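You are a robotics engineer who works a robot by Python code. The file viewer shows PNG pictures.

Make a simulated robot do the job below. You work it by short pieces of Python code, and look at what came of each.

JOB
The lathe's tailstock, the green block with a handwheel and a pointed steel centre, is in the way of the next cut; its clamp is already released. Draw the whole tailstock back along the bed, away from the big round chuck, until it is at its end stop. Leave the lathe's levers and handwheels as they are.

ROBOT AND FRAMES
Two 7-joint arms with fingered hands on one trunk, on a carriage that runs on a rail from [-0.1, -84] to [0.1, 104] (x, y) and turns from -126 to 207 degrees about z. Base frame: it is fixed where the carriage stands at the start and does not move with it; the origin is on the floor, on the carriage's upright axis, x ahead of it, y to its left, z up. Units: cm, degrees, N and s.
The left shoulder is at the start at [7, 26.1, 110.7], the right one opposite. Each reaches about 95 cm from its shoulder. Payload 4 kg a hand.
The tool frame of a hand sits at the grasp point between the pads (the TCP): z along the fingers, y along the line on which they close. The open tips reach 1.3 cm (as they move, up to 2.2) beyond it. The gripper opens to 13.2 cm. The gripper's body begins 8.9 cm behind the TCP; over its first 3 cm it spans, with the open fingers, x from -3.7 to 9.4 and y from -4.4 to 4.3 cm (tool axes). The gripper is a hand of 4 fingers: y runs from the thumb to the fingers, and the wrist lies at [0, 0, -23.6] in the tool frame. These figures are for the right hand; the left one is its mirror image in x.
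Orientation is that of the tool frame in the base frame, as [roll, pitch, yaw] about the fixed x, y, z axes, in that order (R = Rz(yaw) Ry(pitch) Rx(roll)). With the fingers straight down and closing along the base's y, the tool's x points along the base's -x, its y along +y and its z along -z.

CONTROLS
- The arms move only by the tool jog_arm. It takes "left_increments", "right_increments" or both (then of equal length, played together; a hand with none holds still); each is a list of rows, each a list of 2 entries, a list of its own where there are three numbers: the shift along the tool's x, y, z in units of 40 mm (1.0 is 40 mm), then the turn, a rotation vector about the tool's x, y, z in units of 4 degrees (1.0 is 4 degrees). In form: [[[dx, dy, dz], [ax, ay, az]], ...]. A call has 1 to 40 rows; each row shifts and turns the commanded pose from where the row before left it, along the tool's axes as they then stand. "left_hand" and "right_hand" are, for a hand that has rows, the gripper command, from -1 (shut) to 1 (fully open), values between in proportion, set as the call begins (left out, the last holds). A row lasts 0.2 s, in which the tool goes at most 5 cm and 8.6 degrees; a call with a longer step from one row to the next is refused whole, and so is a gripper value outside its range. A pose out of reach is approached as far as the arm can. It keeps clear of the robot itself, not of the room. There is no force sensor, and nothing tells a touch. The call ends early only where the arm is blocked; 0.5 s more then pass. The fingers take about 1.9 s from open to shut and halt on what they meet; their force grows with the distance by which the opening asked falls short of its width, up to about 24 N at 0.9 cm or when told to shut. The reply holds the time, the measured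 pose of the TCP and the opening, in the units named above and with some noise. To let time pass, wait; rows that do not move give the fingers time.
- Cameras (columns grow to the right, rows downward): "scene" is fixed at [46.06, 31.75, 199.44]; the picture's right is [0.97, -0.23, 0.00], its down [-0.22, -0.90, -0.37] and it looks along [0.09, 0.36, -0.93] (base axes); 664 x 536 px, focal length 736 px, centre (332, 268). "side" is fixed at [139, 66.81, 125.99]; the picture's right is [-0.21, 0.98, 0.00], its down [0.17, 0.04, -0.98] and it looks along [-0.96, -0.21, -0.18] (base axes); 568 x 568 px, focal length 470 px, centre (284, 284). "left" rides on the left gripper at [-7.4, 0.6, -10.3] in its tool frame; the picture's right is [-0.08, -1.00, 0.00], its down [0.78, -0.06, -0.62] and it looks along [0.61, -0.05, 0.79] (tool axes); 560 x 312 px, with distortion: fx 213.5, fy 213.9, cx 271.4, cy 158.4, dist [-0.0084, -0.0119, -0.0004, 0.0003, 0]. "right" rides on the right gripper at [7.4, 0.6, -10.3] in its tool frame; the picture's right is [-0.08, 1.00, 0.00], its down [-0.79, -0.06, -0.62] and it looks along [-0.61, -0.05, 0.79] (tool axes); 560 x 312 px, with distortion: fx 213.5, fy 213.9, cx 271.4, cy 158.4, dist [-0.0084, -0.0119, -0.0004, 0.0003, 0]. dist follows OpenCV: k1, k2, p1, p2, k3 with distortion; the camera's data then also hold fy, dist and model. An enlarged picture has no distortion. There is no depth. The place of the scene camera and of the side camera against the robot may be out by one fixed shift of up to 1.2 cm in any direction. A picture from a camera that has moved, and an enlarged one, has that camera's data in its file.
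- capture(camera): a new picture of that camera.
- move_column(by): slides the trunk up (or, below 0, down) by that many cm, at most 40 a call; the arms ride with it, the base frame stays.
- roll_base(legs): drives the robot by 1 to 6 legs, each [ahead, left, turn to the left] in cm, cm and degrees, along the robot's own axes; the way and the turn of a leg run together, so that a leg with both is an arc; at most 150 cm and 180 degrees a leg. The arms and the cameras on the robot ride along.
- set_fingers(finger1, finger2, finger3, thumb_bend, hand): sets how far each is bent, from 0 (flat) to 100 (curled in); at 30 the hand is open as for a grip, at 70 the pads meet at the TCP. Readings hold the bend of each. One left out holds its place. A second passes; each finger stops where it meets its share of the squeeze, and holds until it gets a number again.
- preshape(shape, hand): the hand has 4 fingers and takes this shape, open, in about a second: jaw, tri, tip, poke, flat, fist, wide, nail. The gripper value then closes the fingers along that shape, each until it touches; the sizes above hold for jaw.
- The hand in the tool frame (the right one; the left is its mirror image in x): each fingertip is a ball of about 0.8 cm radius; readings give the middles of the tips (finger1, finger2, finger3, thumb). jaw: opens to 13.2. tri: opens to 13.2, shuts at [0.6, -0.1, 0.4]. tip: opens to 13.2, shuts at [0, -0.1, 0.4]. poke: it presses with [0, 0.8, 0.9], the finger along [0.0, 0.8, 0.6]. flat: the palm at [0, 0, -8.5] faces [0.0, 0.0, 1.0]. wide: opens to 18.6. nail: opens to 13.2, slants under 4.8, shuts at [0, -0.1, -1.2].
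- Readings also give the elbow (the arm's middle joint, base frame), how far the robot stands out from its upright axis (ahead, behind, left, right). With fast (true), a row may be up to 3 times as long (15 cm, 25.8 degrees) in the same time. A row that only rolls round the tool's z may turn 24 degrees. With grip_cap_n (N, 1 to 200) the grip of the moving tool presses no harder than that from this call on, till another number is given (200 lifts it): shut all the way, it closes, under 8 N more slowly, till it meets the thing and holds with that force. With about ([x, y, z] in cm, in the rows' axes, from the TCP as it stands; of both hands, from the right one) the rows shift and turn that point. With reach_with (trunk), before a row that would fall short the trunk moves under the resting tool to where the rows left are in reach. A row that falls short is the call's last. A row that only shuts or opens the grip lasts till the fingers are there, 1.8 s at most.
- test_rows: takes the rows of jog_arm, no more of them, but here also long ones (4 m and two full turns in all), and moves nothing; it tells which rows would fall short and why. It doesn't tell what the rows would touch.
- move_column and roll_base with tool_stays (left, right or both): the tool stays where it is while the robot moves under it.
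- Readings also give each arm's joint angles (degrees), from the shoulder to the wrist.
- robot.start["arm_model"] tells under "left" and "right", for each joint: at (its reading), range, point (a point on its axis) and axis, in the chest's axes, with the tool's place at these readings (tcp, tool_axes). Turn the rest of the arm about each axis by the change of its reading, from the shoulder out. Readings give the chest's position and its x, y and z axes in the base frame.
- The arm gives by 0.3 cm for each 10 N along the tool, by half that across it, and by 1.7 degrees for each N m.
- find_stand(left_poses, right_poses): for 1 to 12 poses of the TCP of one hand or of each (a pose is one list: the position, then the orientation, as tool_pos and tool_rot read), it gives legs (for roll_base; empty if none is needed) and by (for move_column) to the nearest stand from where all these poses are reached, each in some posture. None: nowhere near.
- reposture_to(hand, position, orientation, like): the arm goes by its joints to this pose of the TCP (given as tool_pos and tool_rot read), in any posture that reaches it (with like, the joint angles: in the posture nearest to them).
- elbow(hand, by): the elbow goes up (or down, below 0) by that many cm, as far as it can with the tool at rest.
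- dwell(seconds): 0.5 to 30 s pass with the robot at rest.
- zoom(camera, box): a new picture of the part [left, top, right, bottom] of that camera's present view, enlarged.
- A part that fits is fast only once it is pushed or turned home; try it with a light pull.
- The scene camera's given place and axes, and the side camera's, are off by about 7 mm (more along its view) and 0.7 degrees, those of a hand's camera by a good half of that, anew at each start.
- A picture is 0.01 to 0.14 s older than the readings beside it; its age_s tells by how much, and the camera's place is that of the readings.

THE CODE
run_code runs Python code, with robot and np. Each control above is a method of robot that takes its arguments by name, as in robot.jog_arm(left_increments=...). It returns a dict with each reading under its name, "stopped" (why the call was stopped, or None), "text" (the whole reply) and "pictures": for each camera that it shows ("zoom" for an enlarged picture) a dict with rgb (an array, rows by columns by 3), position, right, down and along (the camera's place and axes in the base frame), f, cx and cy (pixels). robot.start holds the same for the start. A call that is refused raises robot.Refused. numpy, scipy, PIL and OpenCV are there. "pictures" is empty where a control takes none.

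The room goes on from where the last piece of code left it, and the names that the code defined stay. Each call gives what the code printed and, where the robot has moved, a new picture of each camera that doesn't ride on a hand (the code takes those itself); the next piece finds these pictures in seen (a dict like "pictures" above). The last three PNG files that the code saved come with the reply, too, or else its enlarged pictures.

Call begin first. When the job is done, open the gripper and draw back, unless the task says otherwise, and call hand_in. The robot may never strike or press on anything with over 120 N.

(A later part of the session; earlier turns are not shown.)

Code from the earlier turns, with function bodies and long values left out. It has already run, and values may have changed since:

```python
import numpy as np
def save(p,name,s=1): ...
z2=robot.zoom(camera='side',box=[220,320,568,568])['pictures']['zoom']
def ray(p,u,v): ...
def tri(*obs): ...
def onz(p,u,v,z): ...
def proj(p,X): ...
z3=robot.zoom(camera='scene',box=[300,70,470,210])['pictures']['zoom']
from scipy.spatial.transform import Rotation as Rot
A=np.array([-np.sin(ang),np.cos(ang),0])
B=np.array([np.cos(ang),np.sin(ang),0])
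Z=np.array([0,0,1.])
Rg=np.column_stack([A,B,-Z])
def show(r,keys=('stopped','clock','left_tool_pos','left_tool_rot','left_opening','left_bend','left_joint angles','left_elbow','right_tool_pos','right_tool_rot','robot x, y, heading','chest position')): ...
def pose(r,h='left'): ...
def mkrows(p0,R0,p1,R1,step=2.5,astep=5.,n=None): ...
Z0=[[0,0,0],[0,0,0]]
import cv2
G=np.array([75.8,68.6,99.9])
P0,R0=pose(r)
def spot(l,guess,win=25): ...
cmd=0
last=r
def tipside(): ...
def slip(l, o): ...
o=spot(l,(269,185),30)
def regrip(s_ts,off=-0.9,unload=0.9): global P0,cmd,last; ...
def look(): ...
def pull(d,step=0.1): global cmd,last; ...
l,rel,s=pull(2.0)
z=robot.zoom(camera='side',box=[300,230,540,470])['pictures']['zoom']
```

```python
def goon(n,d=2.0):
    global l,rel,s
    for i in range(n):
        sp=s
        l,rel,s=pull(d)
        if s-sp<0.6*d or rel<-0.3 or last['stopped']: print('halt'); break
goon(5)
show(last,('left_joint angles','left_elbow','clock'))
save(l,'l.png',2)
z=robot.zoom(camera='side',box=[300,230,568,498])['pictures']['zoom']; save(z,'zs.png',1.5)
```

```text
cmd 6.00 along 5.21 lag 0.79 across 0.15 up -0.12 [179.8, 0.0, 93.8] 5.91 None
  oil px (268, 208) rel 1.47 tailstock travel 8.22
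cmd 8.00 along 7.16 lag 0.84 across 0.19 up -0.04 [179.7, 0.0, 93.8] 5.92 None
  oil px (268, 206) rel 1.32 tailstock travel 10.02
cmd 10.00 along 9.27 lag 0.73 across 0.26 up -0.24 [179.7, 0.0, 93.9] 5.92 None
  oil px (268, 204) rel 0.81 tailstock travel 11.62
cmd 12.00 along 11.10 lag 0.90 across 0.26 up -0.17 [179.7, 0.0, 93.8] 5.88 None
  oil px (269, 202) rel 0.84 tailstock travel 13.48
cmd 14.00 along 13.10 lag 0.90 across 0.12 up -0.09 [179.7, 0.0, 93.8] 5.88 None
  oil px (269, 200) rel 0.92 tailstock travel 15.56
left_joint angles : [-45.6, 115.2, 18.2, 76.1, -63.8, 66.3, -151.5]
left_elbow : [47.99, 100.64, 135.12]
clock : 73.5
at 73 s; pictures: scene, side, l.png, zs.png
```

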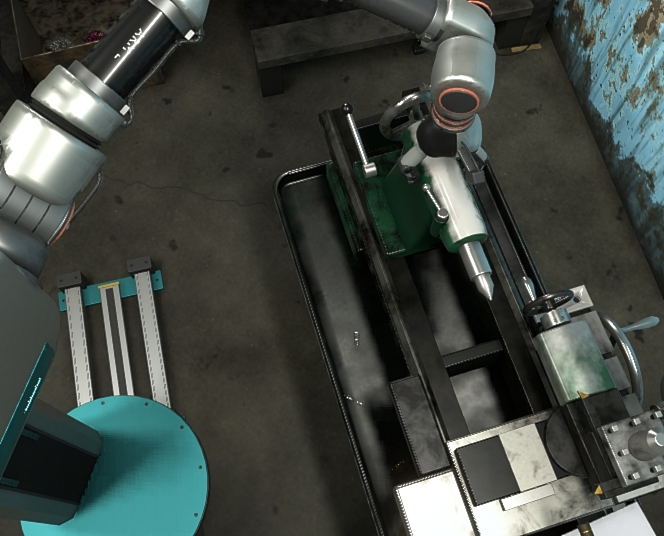

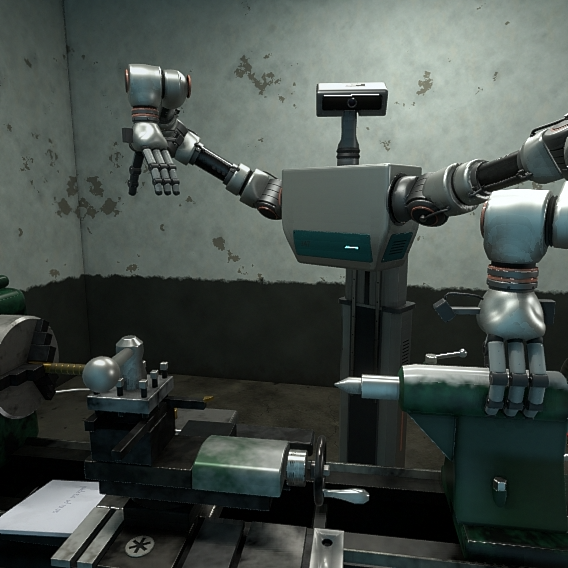

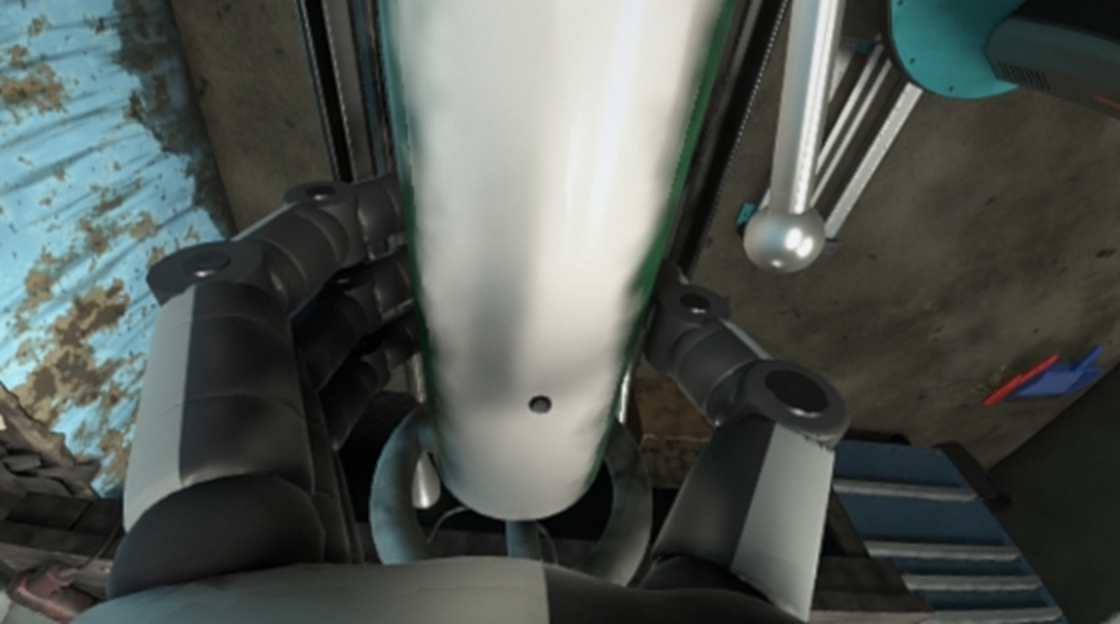

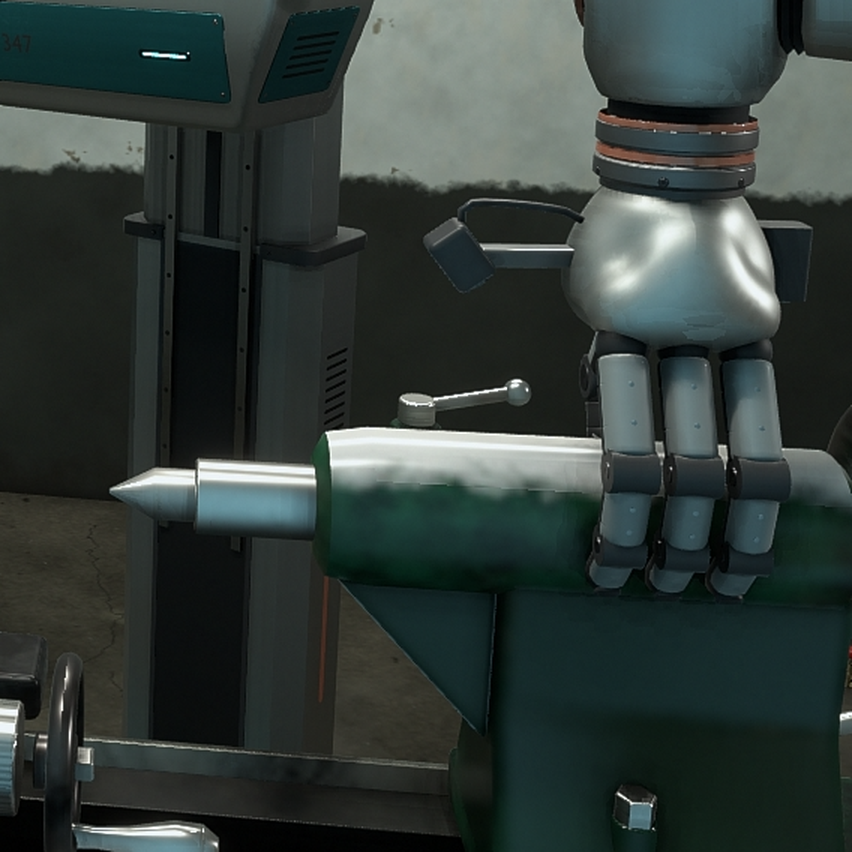

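```python
def sidez(): return robot.zoom(camera='side',box=[320,335,470,435])['pictures']['zoom']
def gray(p): return cv2.cvtColor(np.asarray(p['rgb']).astype('uint8'),cv2.COLOR_RGB2GRAY)
zs0=sidez(); save(zs0,'zs0.png')
tp=proj(z,[0,0,0])
o,d=ray(z,110/1.5,491/1.5)
def s_from_ray(o,d):
    M=np.column_stack([A,-d]); sol=np.linalg.lstsq(M,o-Tref,rcond=None)[0]; return sol[0],o+d*sol[1]
o0,d0=ray(z2,15,258); Tref=o0+d0*((76.91-o0[0])/d0[0])
s0,X=s_from_ray(o,d); print('side travel',s0)
u0,v0=proj(zs0,X); print(u0,v0); u0=int(round(u0)); v0=int(round(v0))
tmpl=gray(zs0)[v0-22:v0+22,u0+2:u0+85]; 
def sidetravel():
    zz=sidez(); res=cv2.matchTemplate(gray(zz),tmpl,cv2.TM_CCOEFF_NORMED); _,m,_,loc=cv2.minMaxLoc(res)
    ss,_=s_from_ray(*ray(zz,loc[0]-2,loc[1]+22)); return ss,m
ss,m=sidetravel(); print(ss,m)
def goon(n,d=1.5):
    global l,rel,s,ss
    for i in range(n):
        sp=ss
        l,rel,s=pull(d); ss,m=sidetravel(); print('  side travel %.2f match %.2f'%(ss,m))
        if ss-sp<0.6*d or rel<-0.5 or last['stopped']: print('halt'); break
goon(6)
show(last,('left_joint angles','left_elbow','clock'))
save(l,'l.png',2)
zc=robot.zoom(camera='scene',box=[300,30,520,270])['pictures']['zoom']; save(zc,'zc.png',1.5)
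```

```text
side travel 15.343293844706157
55.185618519029305 281.91728986846385
15.332805597601029 0.9998875856399536
cmd 15.50 along 14.70 lag 0.80 across 0.18 up -0.07 [179.7, 0.0, 93.8] 5.88 None
  oil px (269, 199) rel 0.66 tailstock travel 16.90
  side travel 16.85 match 0.99
cmd 17.00 along 16.26 lag 0.74 across 0.15 up -0.26 [179.7, 0.0, 93.8] 5.88 None
  oil px (269, 198) rel 0.50 tailstock travel 18.30
  side travel 18.07 match 0.99
cmd 18.50 along 17.71 lag 0.79 across 0.14 up -0.13 [179.7, 0.0, 93.8] 5.88 None
  oil px (269, 197) rel 0.62 tailstock travel 19.87
  side travel 19.50 match 0.99
cmd 20.00 along 19.16 lag 0.84 across 0.21 up -0.09 [179.7, 0.0, 93.8] 5.88 None
  oil px (270, 196) rel 0.54 tailstock travel 21.24
  side travel 21.02 match 0.99
cmd 21.50 along 20.72 lag 0.78 across 0.17 up -0.19 [179.8, 0.0, 93.8] 5.88 None
  oil px (270, 194) rel 0.27 tailstock travel 22.53
  side travel 22.33 match 0.99
cmd 23.00 along 22.35 lag 0.65 across 0.14 up -0.18 [179.7, 0.0, 93.8] 5.87 None
  oil px (269, 193) rel 0.13 tailstock travel 24.02
  side travel 23.73 match 0.98
left_joint angles : [-36.3, 104.3, 15.1, 72.5, -71.7, 72.7, -159.9]
left_elbow : [44.29, 106.26, 131.99]
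clock : 93.2
at 93 s; pictures: scene, side, zs0.png, l.png, zc.png
```

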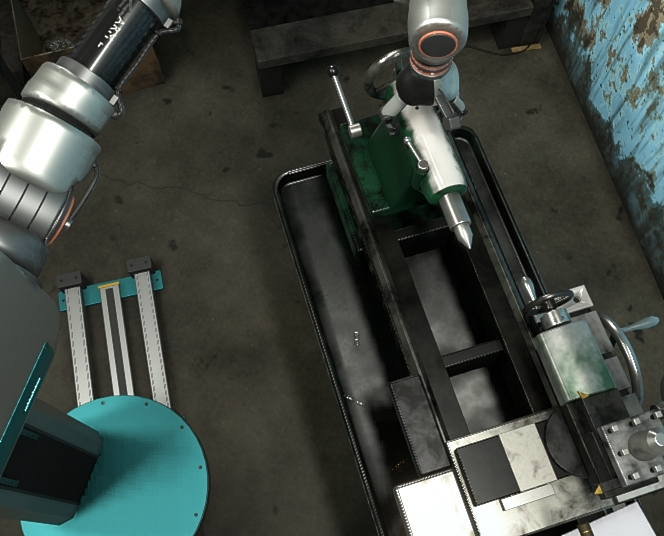

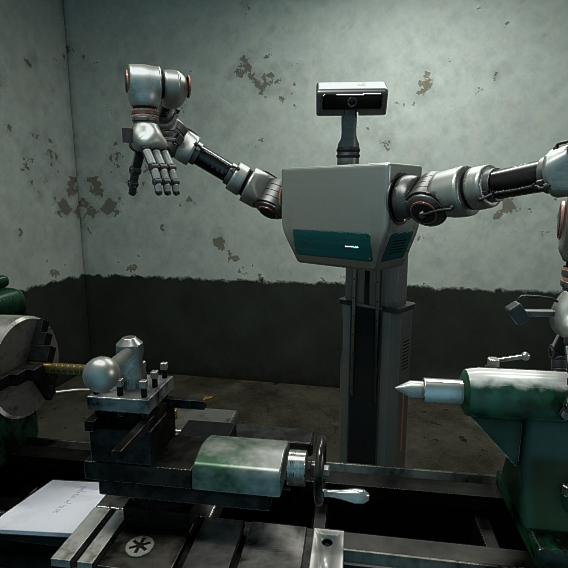

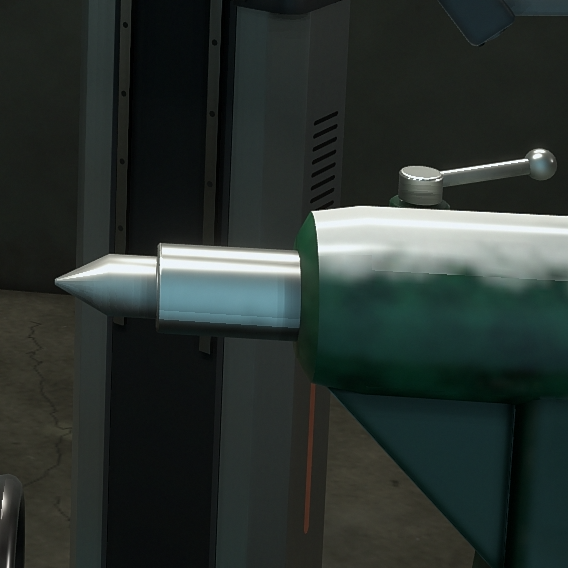

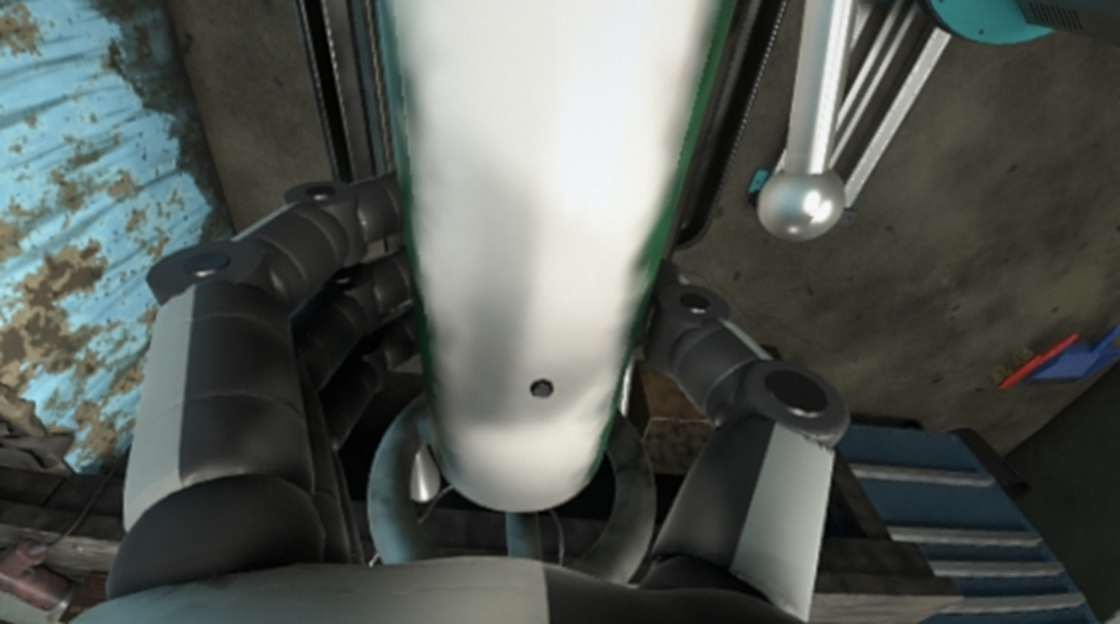

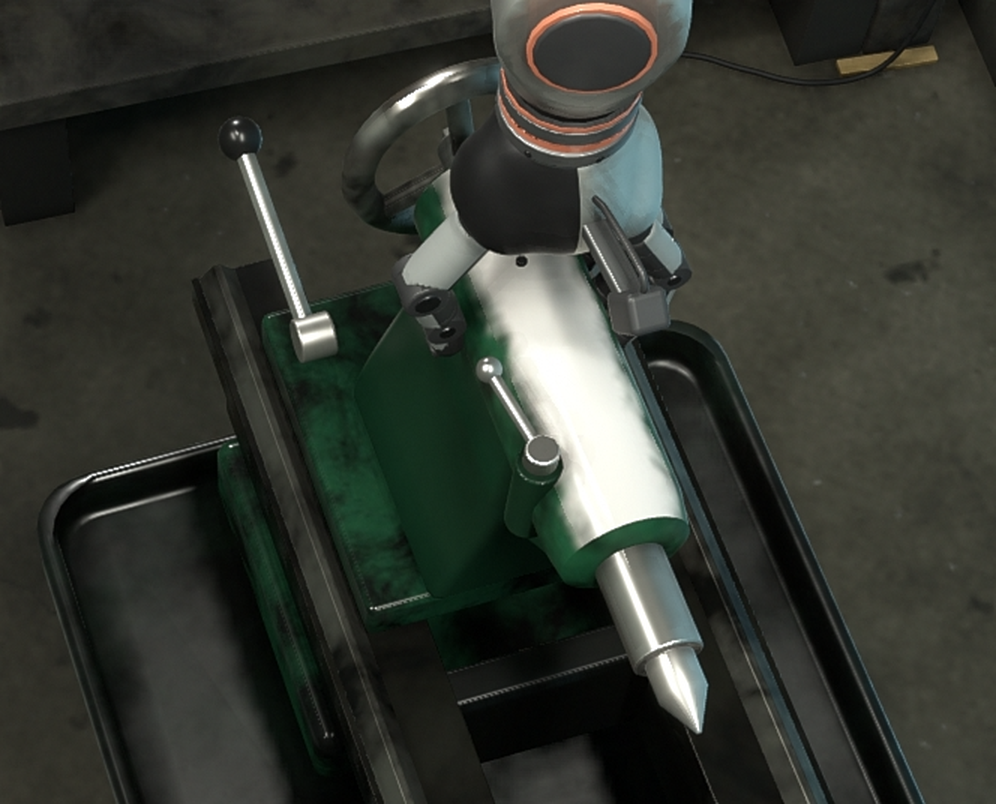

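```python
goon(5,d=1.0)
show(last,('left_joint angles','left_elbow','clock'))
save(l,'l.png',2)
zc=robot.zoom(camera='scene',box=[300,30,520,270])['pictures']['zoom']; save(zc,'zc.png',1.5)
```

```text
cmd 24.00 along 23.06 lag 0.94 across 0.11 up -0.22 [179.7, 0.1, 93.8] 5.87 None
  oil px (269, 192) rel 0.30 tailstock travel 24.90
  side travel 24.55 match 0.98
cmd 25.00 along 24.26 lag 0.74 across 0.21 up -0.12 [179.8, 0.1, 93.8] 5.87 None
  oil px (269, 191) rel 0.03 tailstock travel 25.83
  side travel 25.58 match 0.98
cmd 26.00 along 25.26 lag 0.74 across 0.11 up -0.22 [179.7, 0.1, 93.8] 5.87 None
  oil px (270, 190) rel -0.08 tailstock travel 26.72
  side travel 26.47 match 0.98
cmd 27.00 along 26.23 lag 0.77 across 0.17 up -0.12 [179.8, 0.1, 93.8] 5.87 None
  oil px (271, 179) rel -0.73 tailstock travel 27.04
  side travel 26.72 match 0.97
halt
left_joint angles : [-30.4, 99.9, 12.9, 69.7, -75.3, 76.1, -164.5]
left_elbow : [42.87, 107.8, 130.38]
clock : 102.3
at 102 s; pictures: scene, side, l.png, zc.png
```

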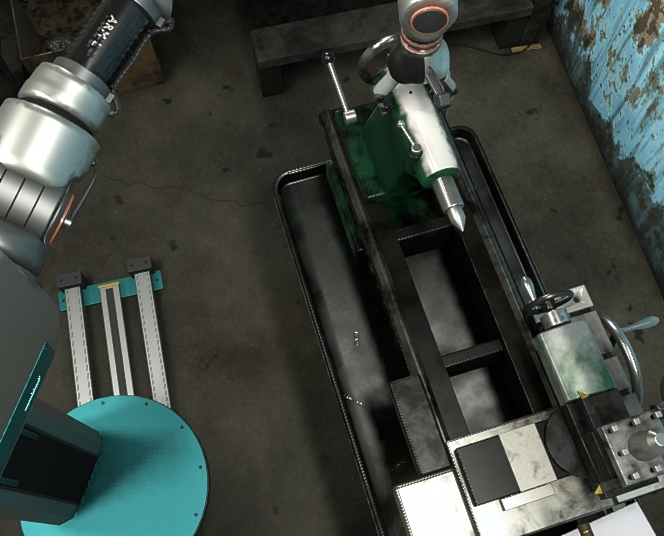

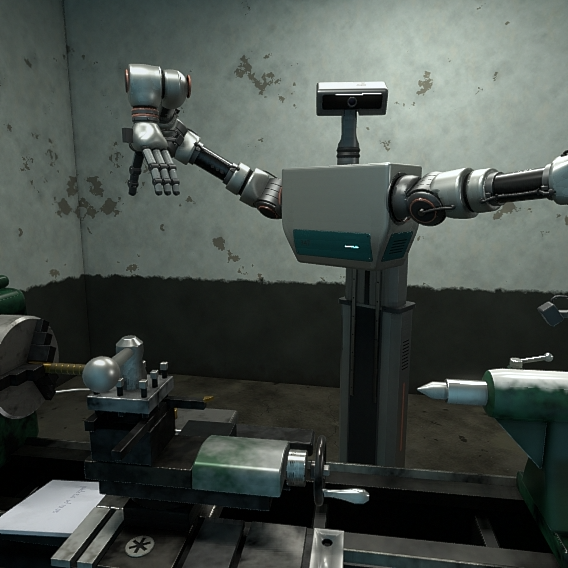

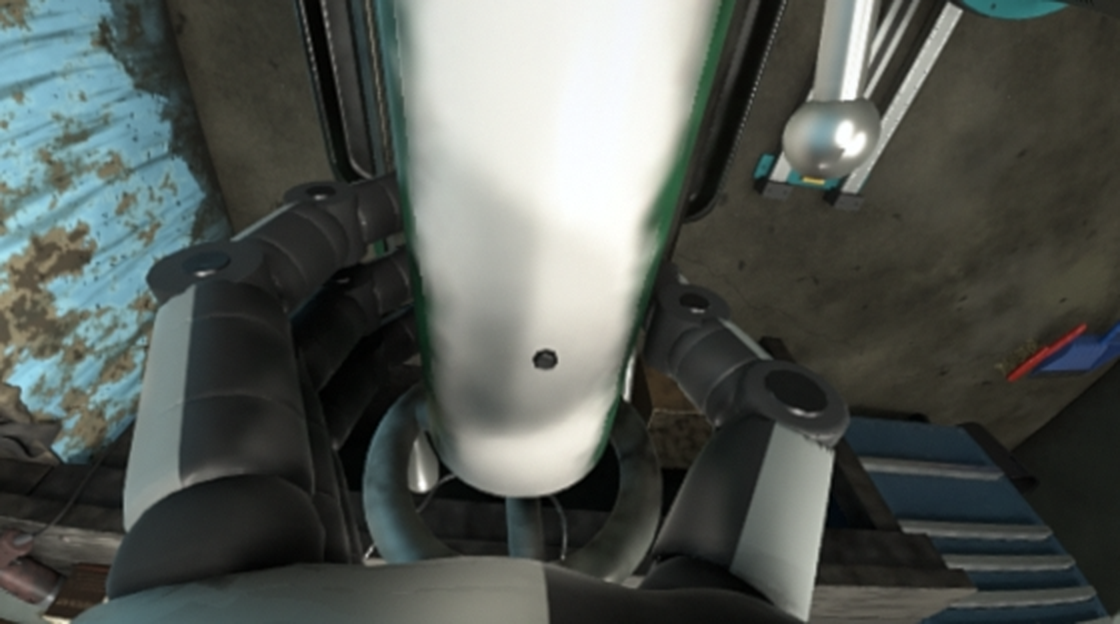

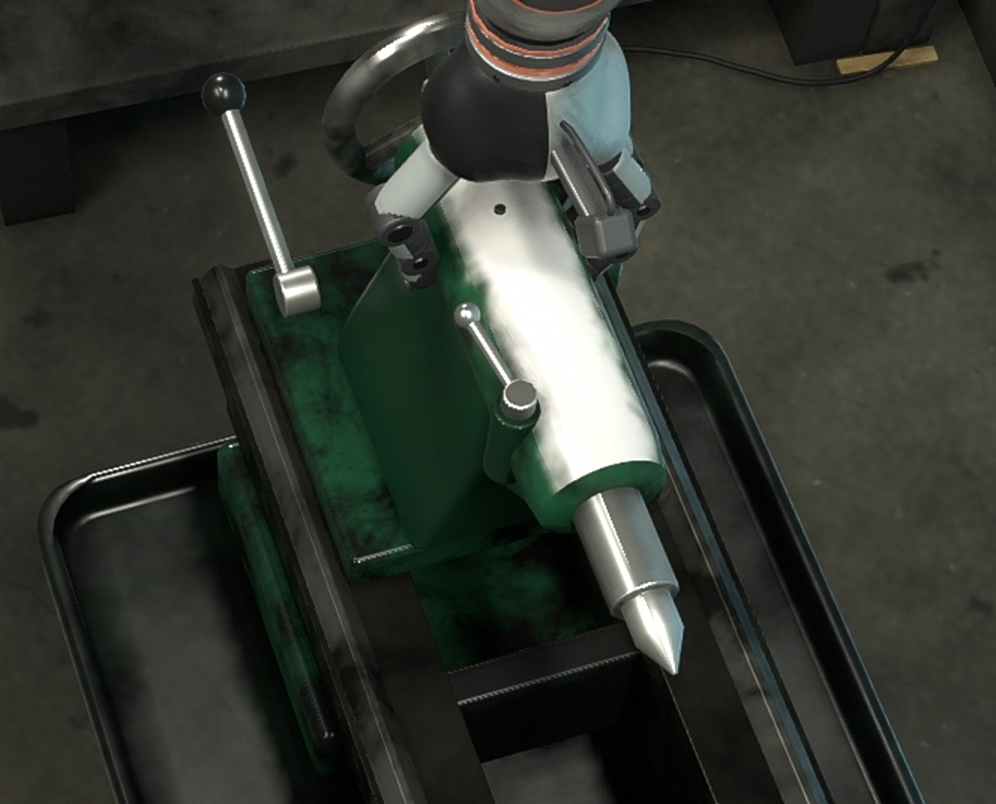

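```python
print('base rear corner',onz(zc,250/1.5,274/1.5,84.0),'bed end',onz(z3,287/1.5,207/1.5,81.1),onz(z3,117/1.5,250/1.5,81.1))
regrip(26.9,off=-0.6,unload=0.5)
l,rel,s=look(); print(sidetravel())
for d in (1.0,0.6,0.6):
    l,rel,s=pull(d,step=0.06); print(sidetravel())
save(l,'l.png',2)
```

```text
base rear corner [ 64.64 105.9   84.  ] bed end [ 67.67 108.47  81.1 ] [ 61.84 108.16  81.1 ]
left_tool_pos : [74.11, 94.98, 99.96]
left_tool_rot : [-179.9, 0.2, 93.4]
left_opening : 9.44
left_tool_pos : [74.25, 94.85, 99.79]
left_tool_rot : [180.0, 0.2, 93.4]
left_opening : 5.86
left_fingertips : [[-2.36, 3.67, 0.53], [0.06, 3.64, 0.53], [2.3, 3.63, 0.59], [-0.05, -4.03, 0.23]]
  oil px (266, 211) rel 1.52 tailstock travel 26.70
(np.float64(26.719139357555257), 0.9738278388977051)
cmd 1.00 along 0.24 lag 0.76 across -0.00 up -0.10 [-179.9, 0.5, 93.2] 5.88 None
  oil px (266, 210) rel 1.40 tailstock travel 26.82
(np.float64(26.719139357555257), 0.9743346571922302)
cmd 1.60 along 0.70 lag 0.90 across -0.08 up -0.20 [-179.9, 0.5, 93.4] 5.84 None
  oil px (266, 204) rel 0.94 tailstock travel 26.82
(np.float64(26.719139357555257), 0.9744040966033936)
cmd 2.20 along 1.35 lag 0.85 across 0.09 up -0.23 [-179.8, 0.4, 93.4] 5.84 None
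  oil px (267, 197) rel 0.49 tailstock travel 27.02
(np.float64(26.719139357555257), 0.9738411903381348)
at 119 s; pictures: scene, side, l.png
```

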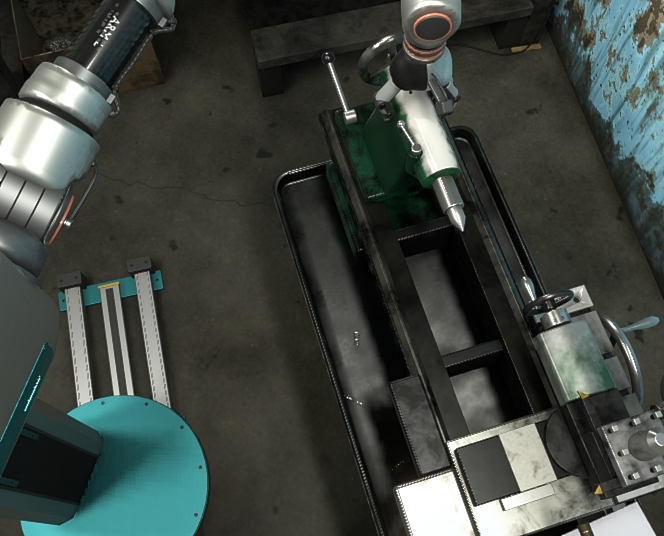

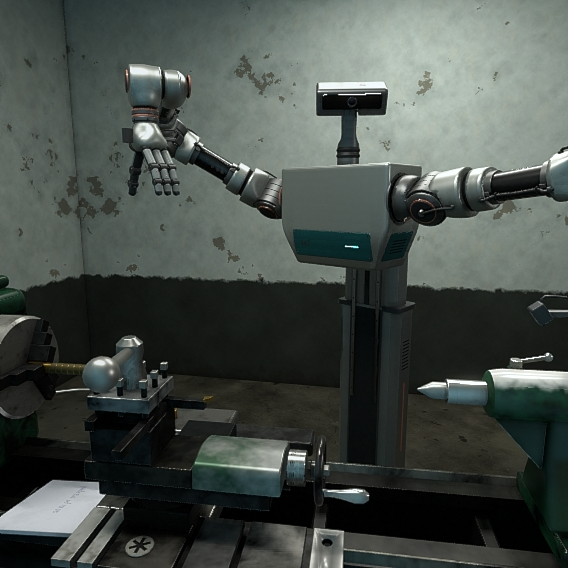

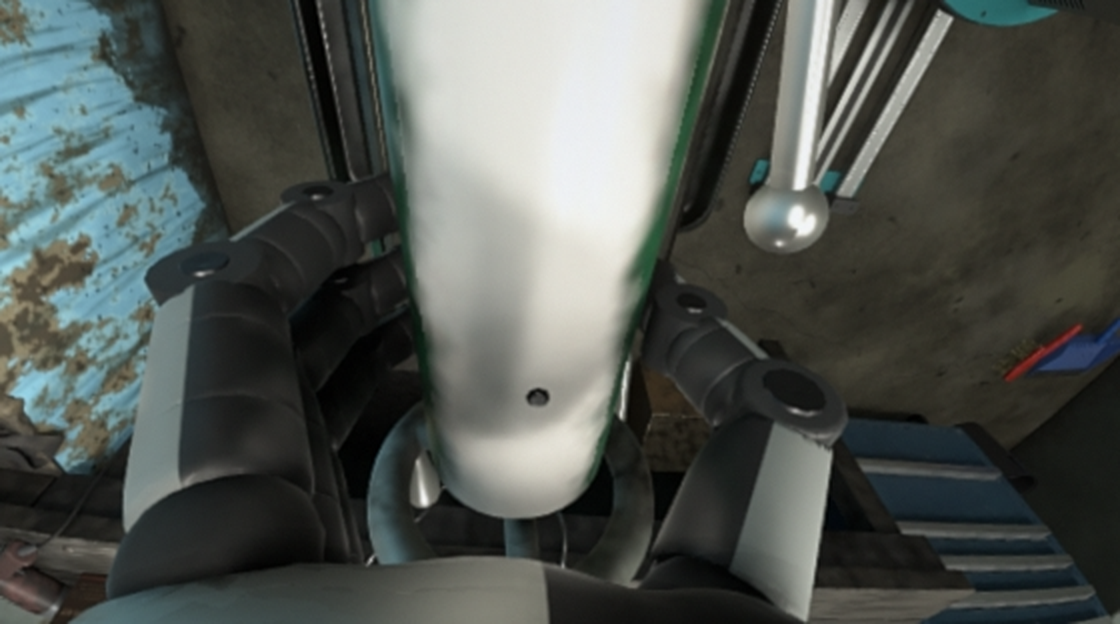

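```python
_,Rl=pose(last)
v=Rl.T@A*(-0.5)/3/4
r=robot.jog_arm(left_increments=[[[float(x) for x in v],[0,0,0]]]*3)
r=robot.jog_arm(left_increments=[Z0]*6,left_hand=1); show(r,('left_tool_pos','left_tool_rot','left_opening'))
pl,Rl=pose(r)
r=robot.jog_arm(left_increments=mkrows(pl,Rl,pl+20*Z,Rl,step=1.5)); show(r); last=r
print(sidetravel())
l=robot.capture(camera='left')['pictures']['left']; save(l,'l.png',2)
zc=robot.zoom(camera='scene',box=[300,10,520,250])['pictures']['zoom']; save(zc,'zc.png',1.5)
for zz in (76,78,80): print(zz,'end wall inner edge',onz(z3,340/1.5,338/1.5,zz),'outer',onz(z3,320/1.5,291/1.5,zz))
```

```text
left_tool_pos : [74.06, 96.53, 99.97]
left_tool_rot : [-179.6, 0.2, 93.5]
left_opening : 13.17
stopped : None
clock : 126.0
left_tool_pos : [74.0, 96.6, 119.99]
left_tool_rot : [-179.6, 0.3, 93.5]
left_opening : 13.17
left_bend : [30.0, 30.0, 30.0, 29.0]
left_joint angles : [-16.8, 110.8, 15.8, 62.2, -71.1, 97.6, -167.1]
left_elbow : [42.22, 105.61, 138.25]
right_tool_pos : [36.02, 13.88, 128.01]
right_tool_rot : [-180.0, 0.2, 149.8]
robot x, y, heading : [0.0, 60.17, -30.3]
chest position : [-0.0, 60.13, 125.69]
(np.float64(26.719139357555257), 0.9745739698410034)
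76 end wall inner edge [ 69.08 106.28  76.  ] outer [ 68.88 108.24  76.  ]
78 end wall inner edge [ 68.71 105.07  78.  ] outer [ 68.51 107.    78.  ]
80 end wall inner edge [ 68.33 103.86  80.  ] outer [ 68.14 105.76  80.  ]
at 126 s; pictures: scene, side, l.png, zc.png
```

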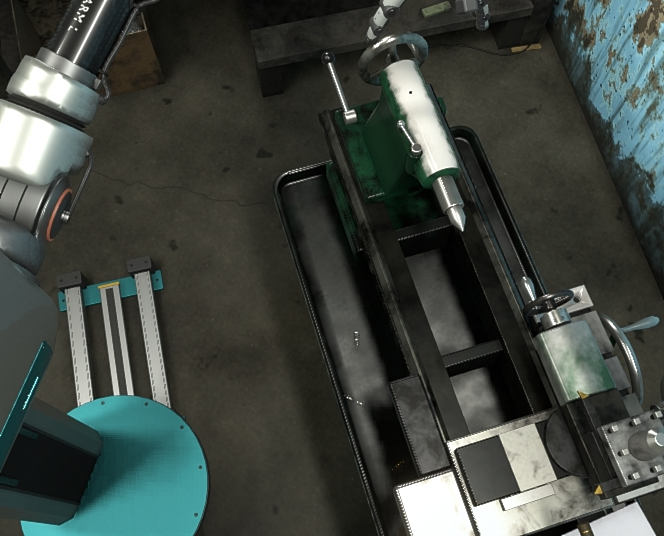

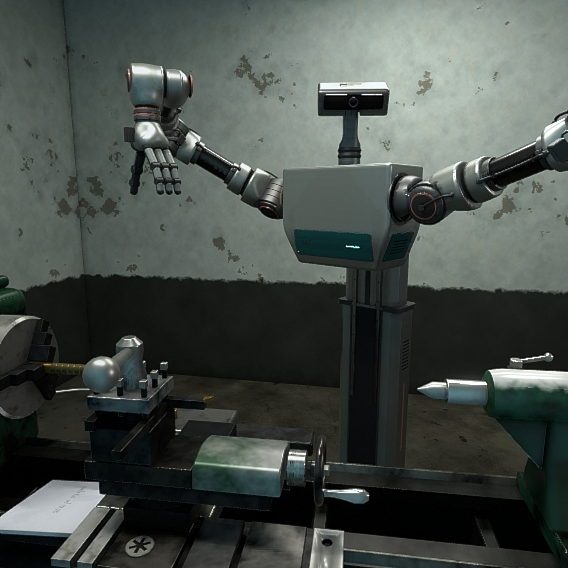

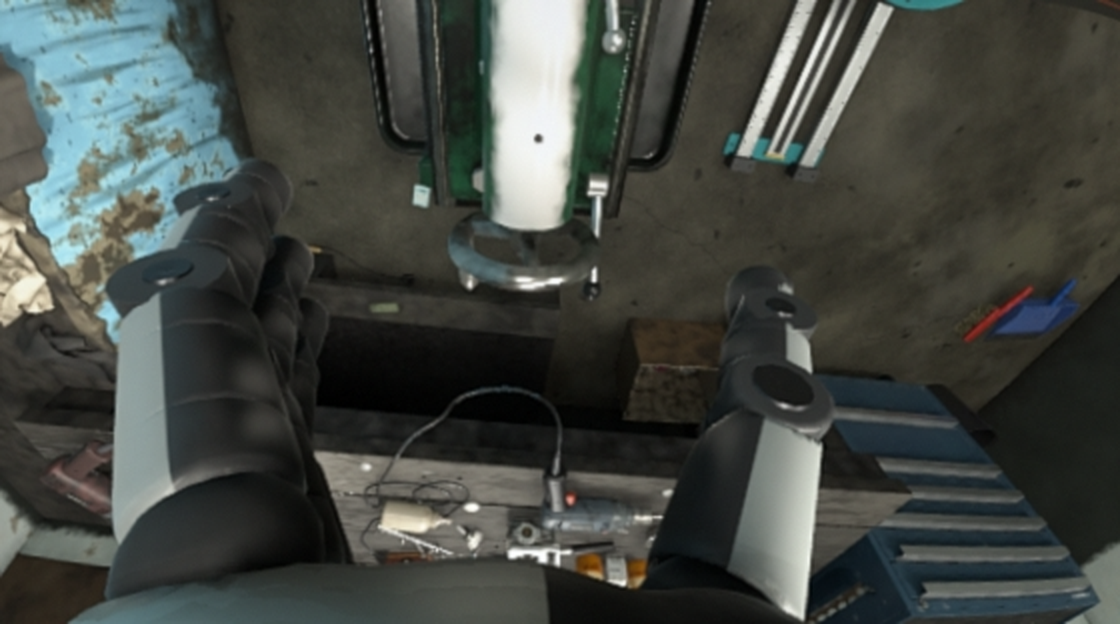

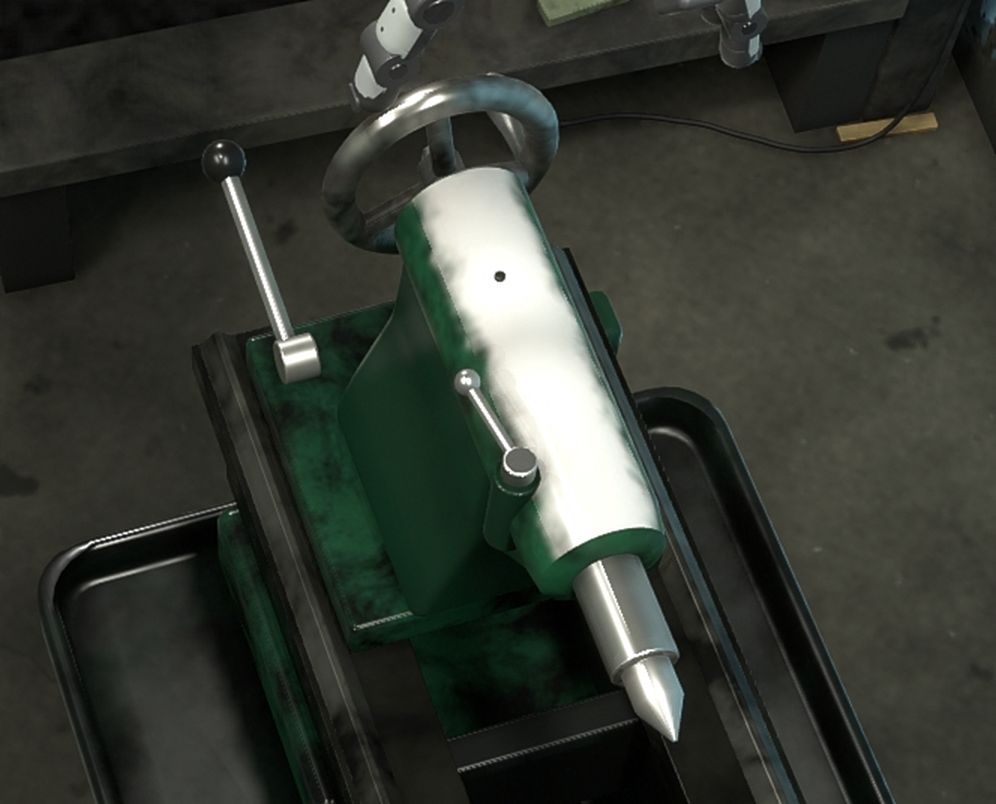

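```python
pl,Rl=pose(last)
Rt=Rot.from_euler('xyz',[180,0,120],degrees=True).as_matrix()
rows=mkrows(pl,Rl,np.array([54,88,126.]),Rt,step=2)
t=robot.test_rows(left_increments=rows)['text']; print(t)
if t.startswith('every'):
    r=robot.jog_arm(left_increments=rows); show(r); last=r
print(sidetravel())
zf=robot.zoom(camera='scene',box=[300,10,600,330])['pictures']['zoom']; save(zf,'zf.png',1.5)
for name,X in [('clamp ball',(66.71,87.41,90.19)),('lock ball',(71.98,62.58,104.25)),('tip',(76.91,44.91,100.13))]:
    print(name,np.round(np.array(proj(zf,np.array(X)+26.0*A))*1.5))
```

```text
every row is in reach
left fingertips at the last pose, as now bent (base frame): [[61.5, 89.7, 125.4], [60.4, 91.7, 125.4], [59.2, 93.7, 125.4], [47.5, 84.3, 125.4]]
stopped : None
clock : 129.0
left_tool_pos : [54.19, 88.04, 125.92]
left_tool_rot : [179.9, -0.2, 119.8]
left_opening : 13.17
left_bend : [30.0, 30.0, 30.0, 29.0]
left_joint angles : [28.7, 120.0, -13.8, 105.6, -59.9, 99.1, -113.1]
left_elbow : [30.36, 110.34, 142.49]
right_tool_pos : [36.06, 13.95, 128.04]
right_tool_rot : [-180.0, 0.2, 149.8]
robot x, y, heading : [0.0, 60.17, -30.3]
chest position : [0.06, 60.16, 125.62]
(np.float64(26.719139357555257), 0.9741189479827881)
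clamp ball [193. 119.]
lock ball [374. 286.]
tip [529. 559.]
at 129 s; pictures: scene, side, zf.png
```

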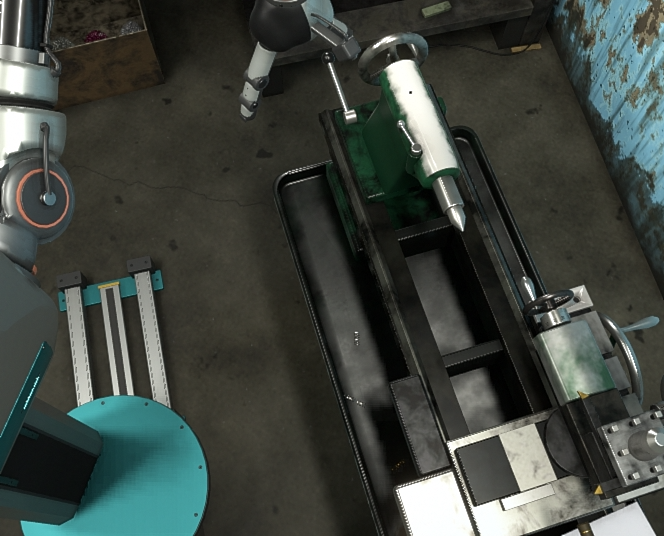

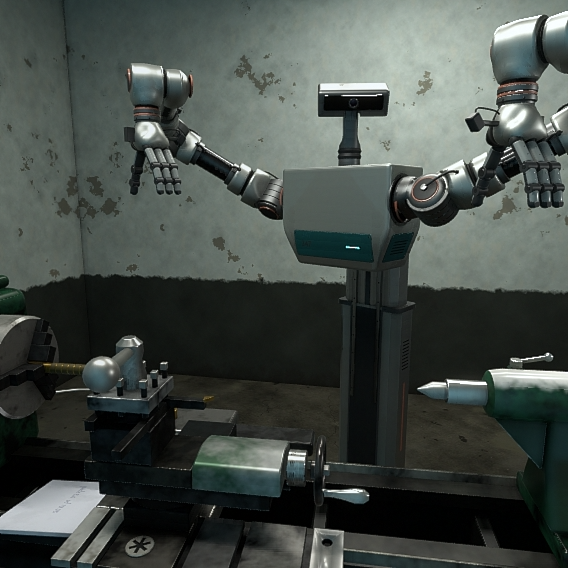

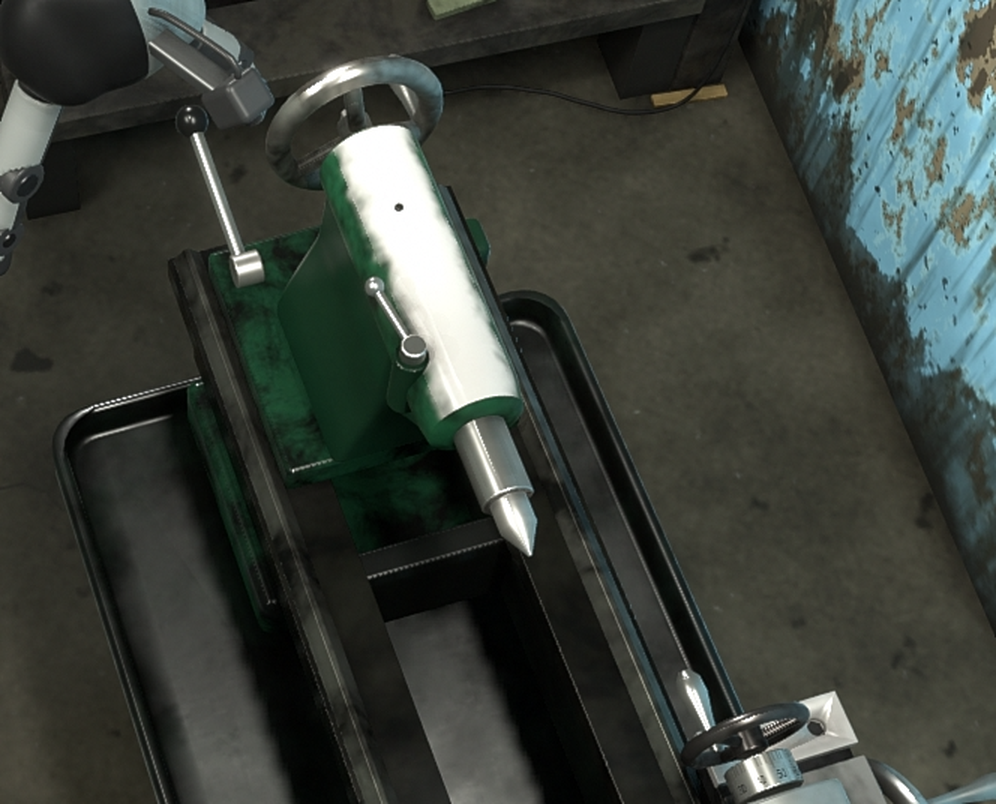

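Request:
hand_in()

```text
Handed in.
```

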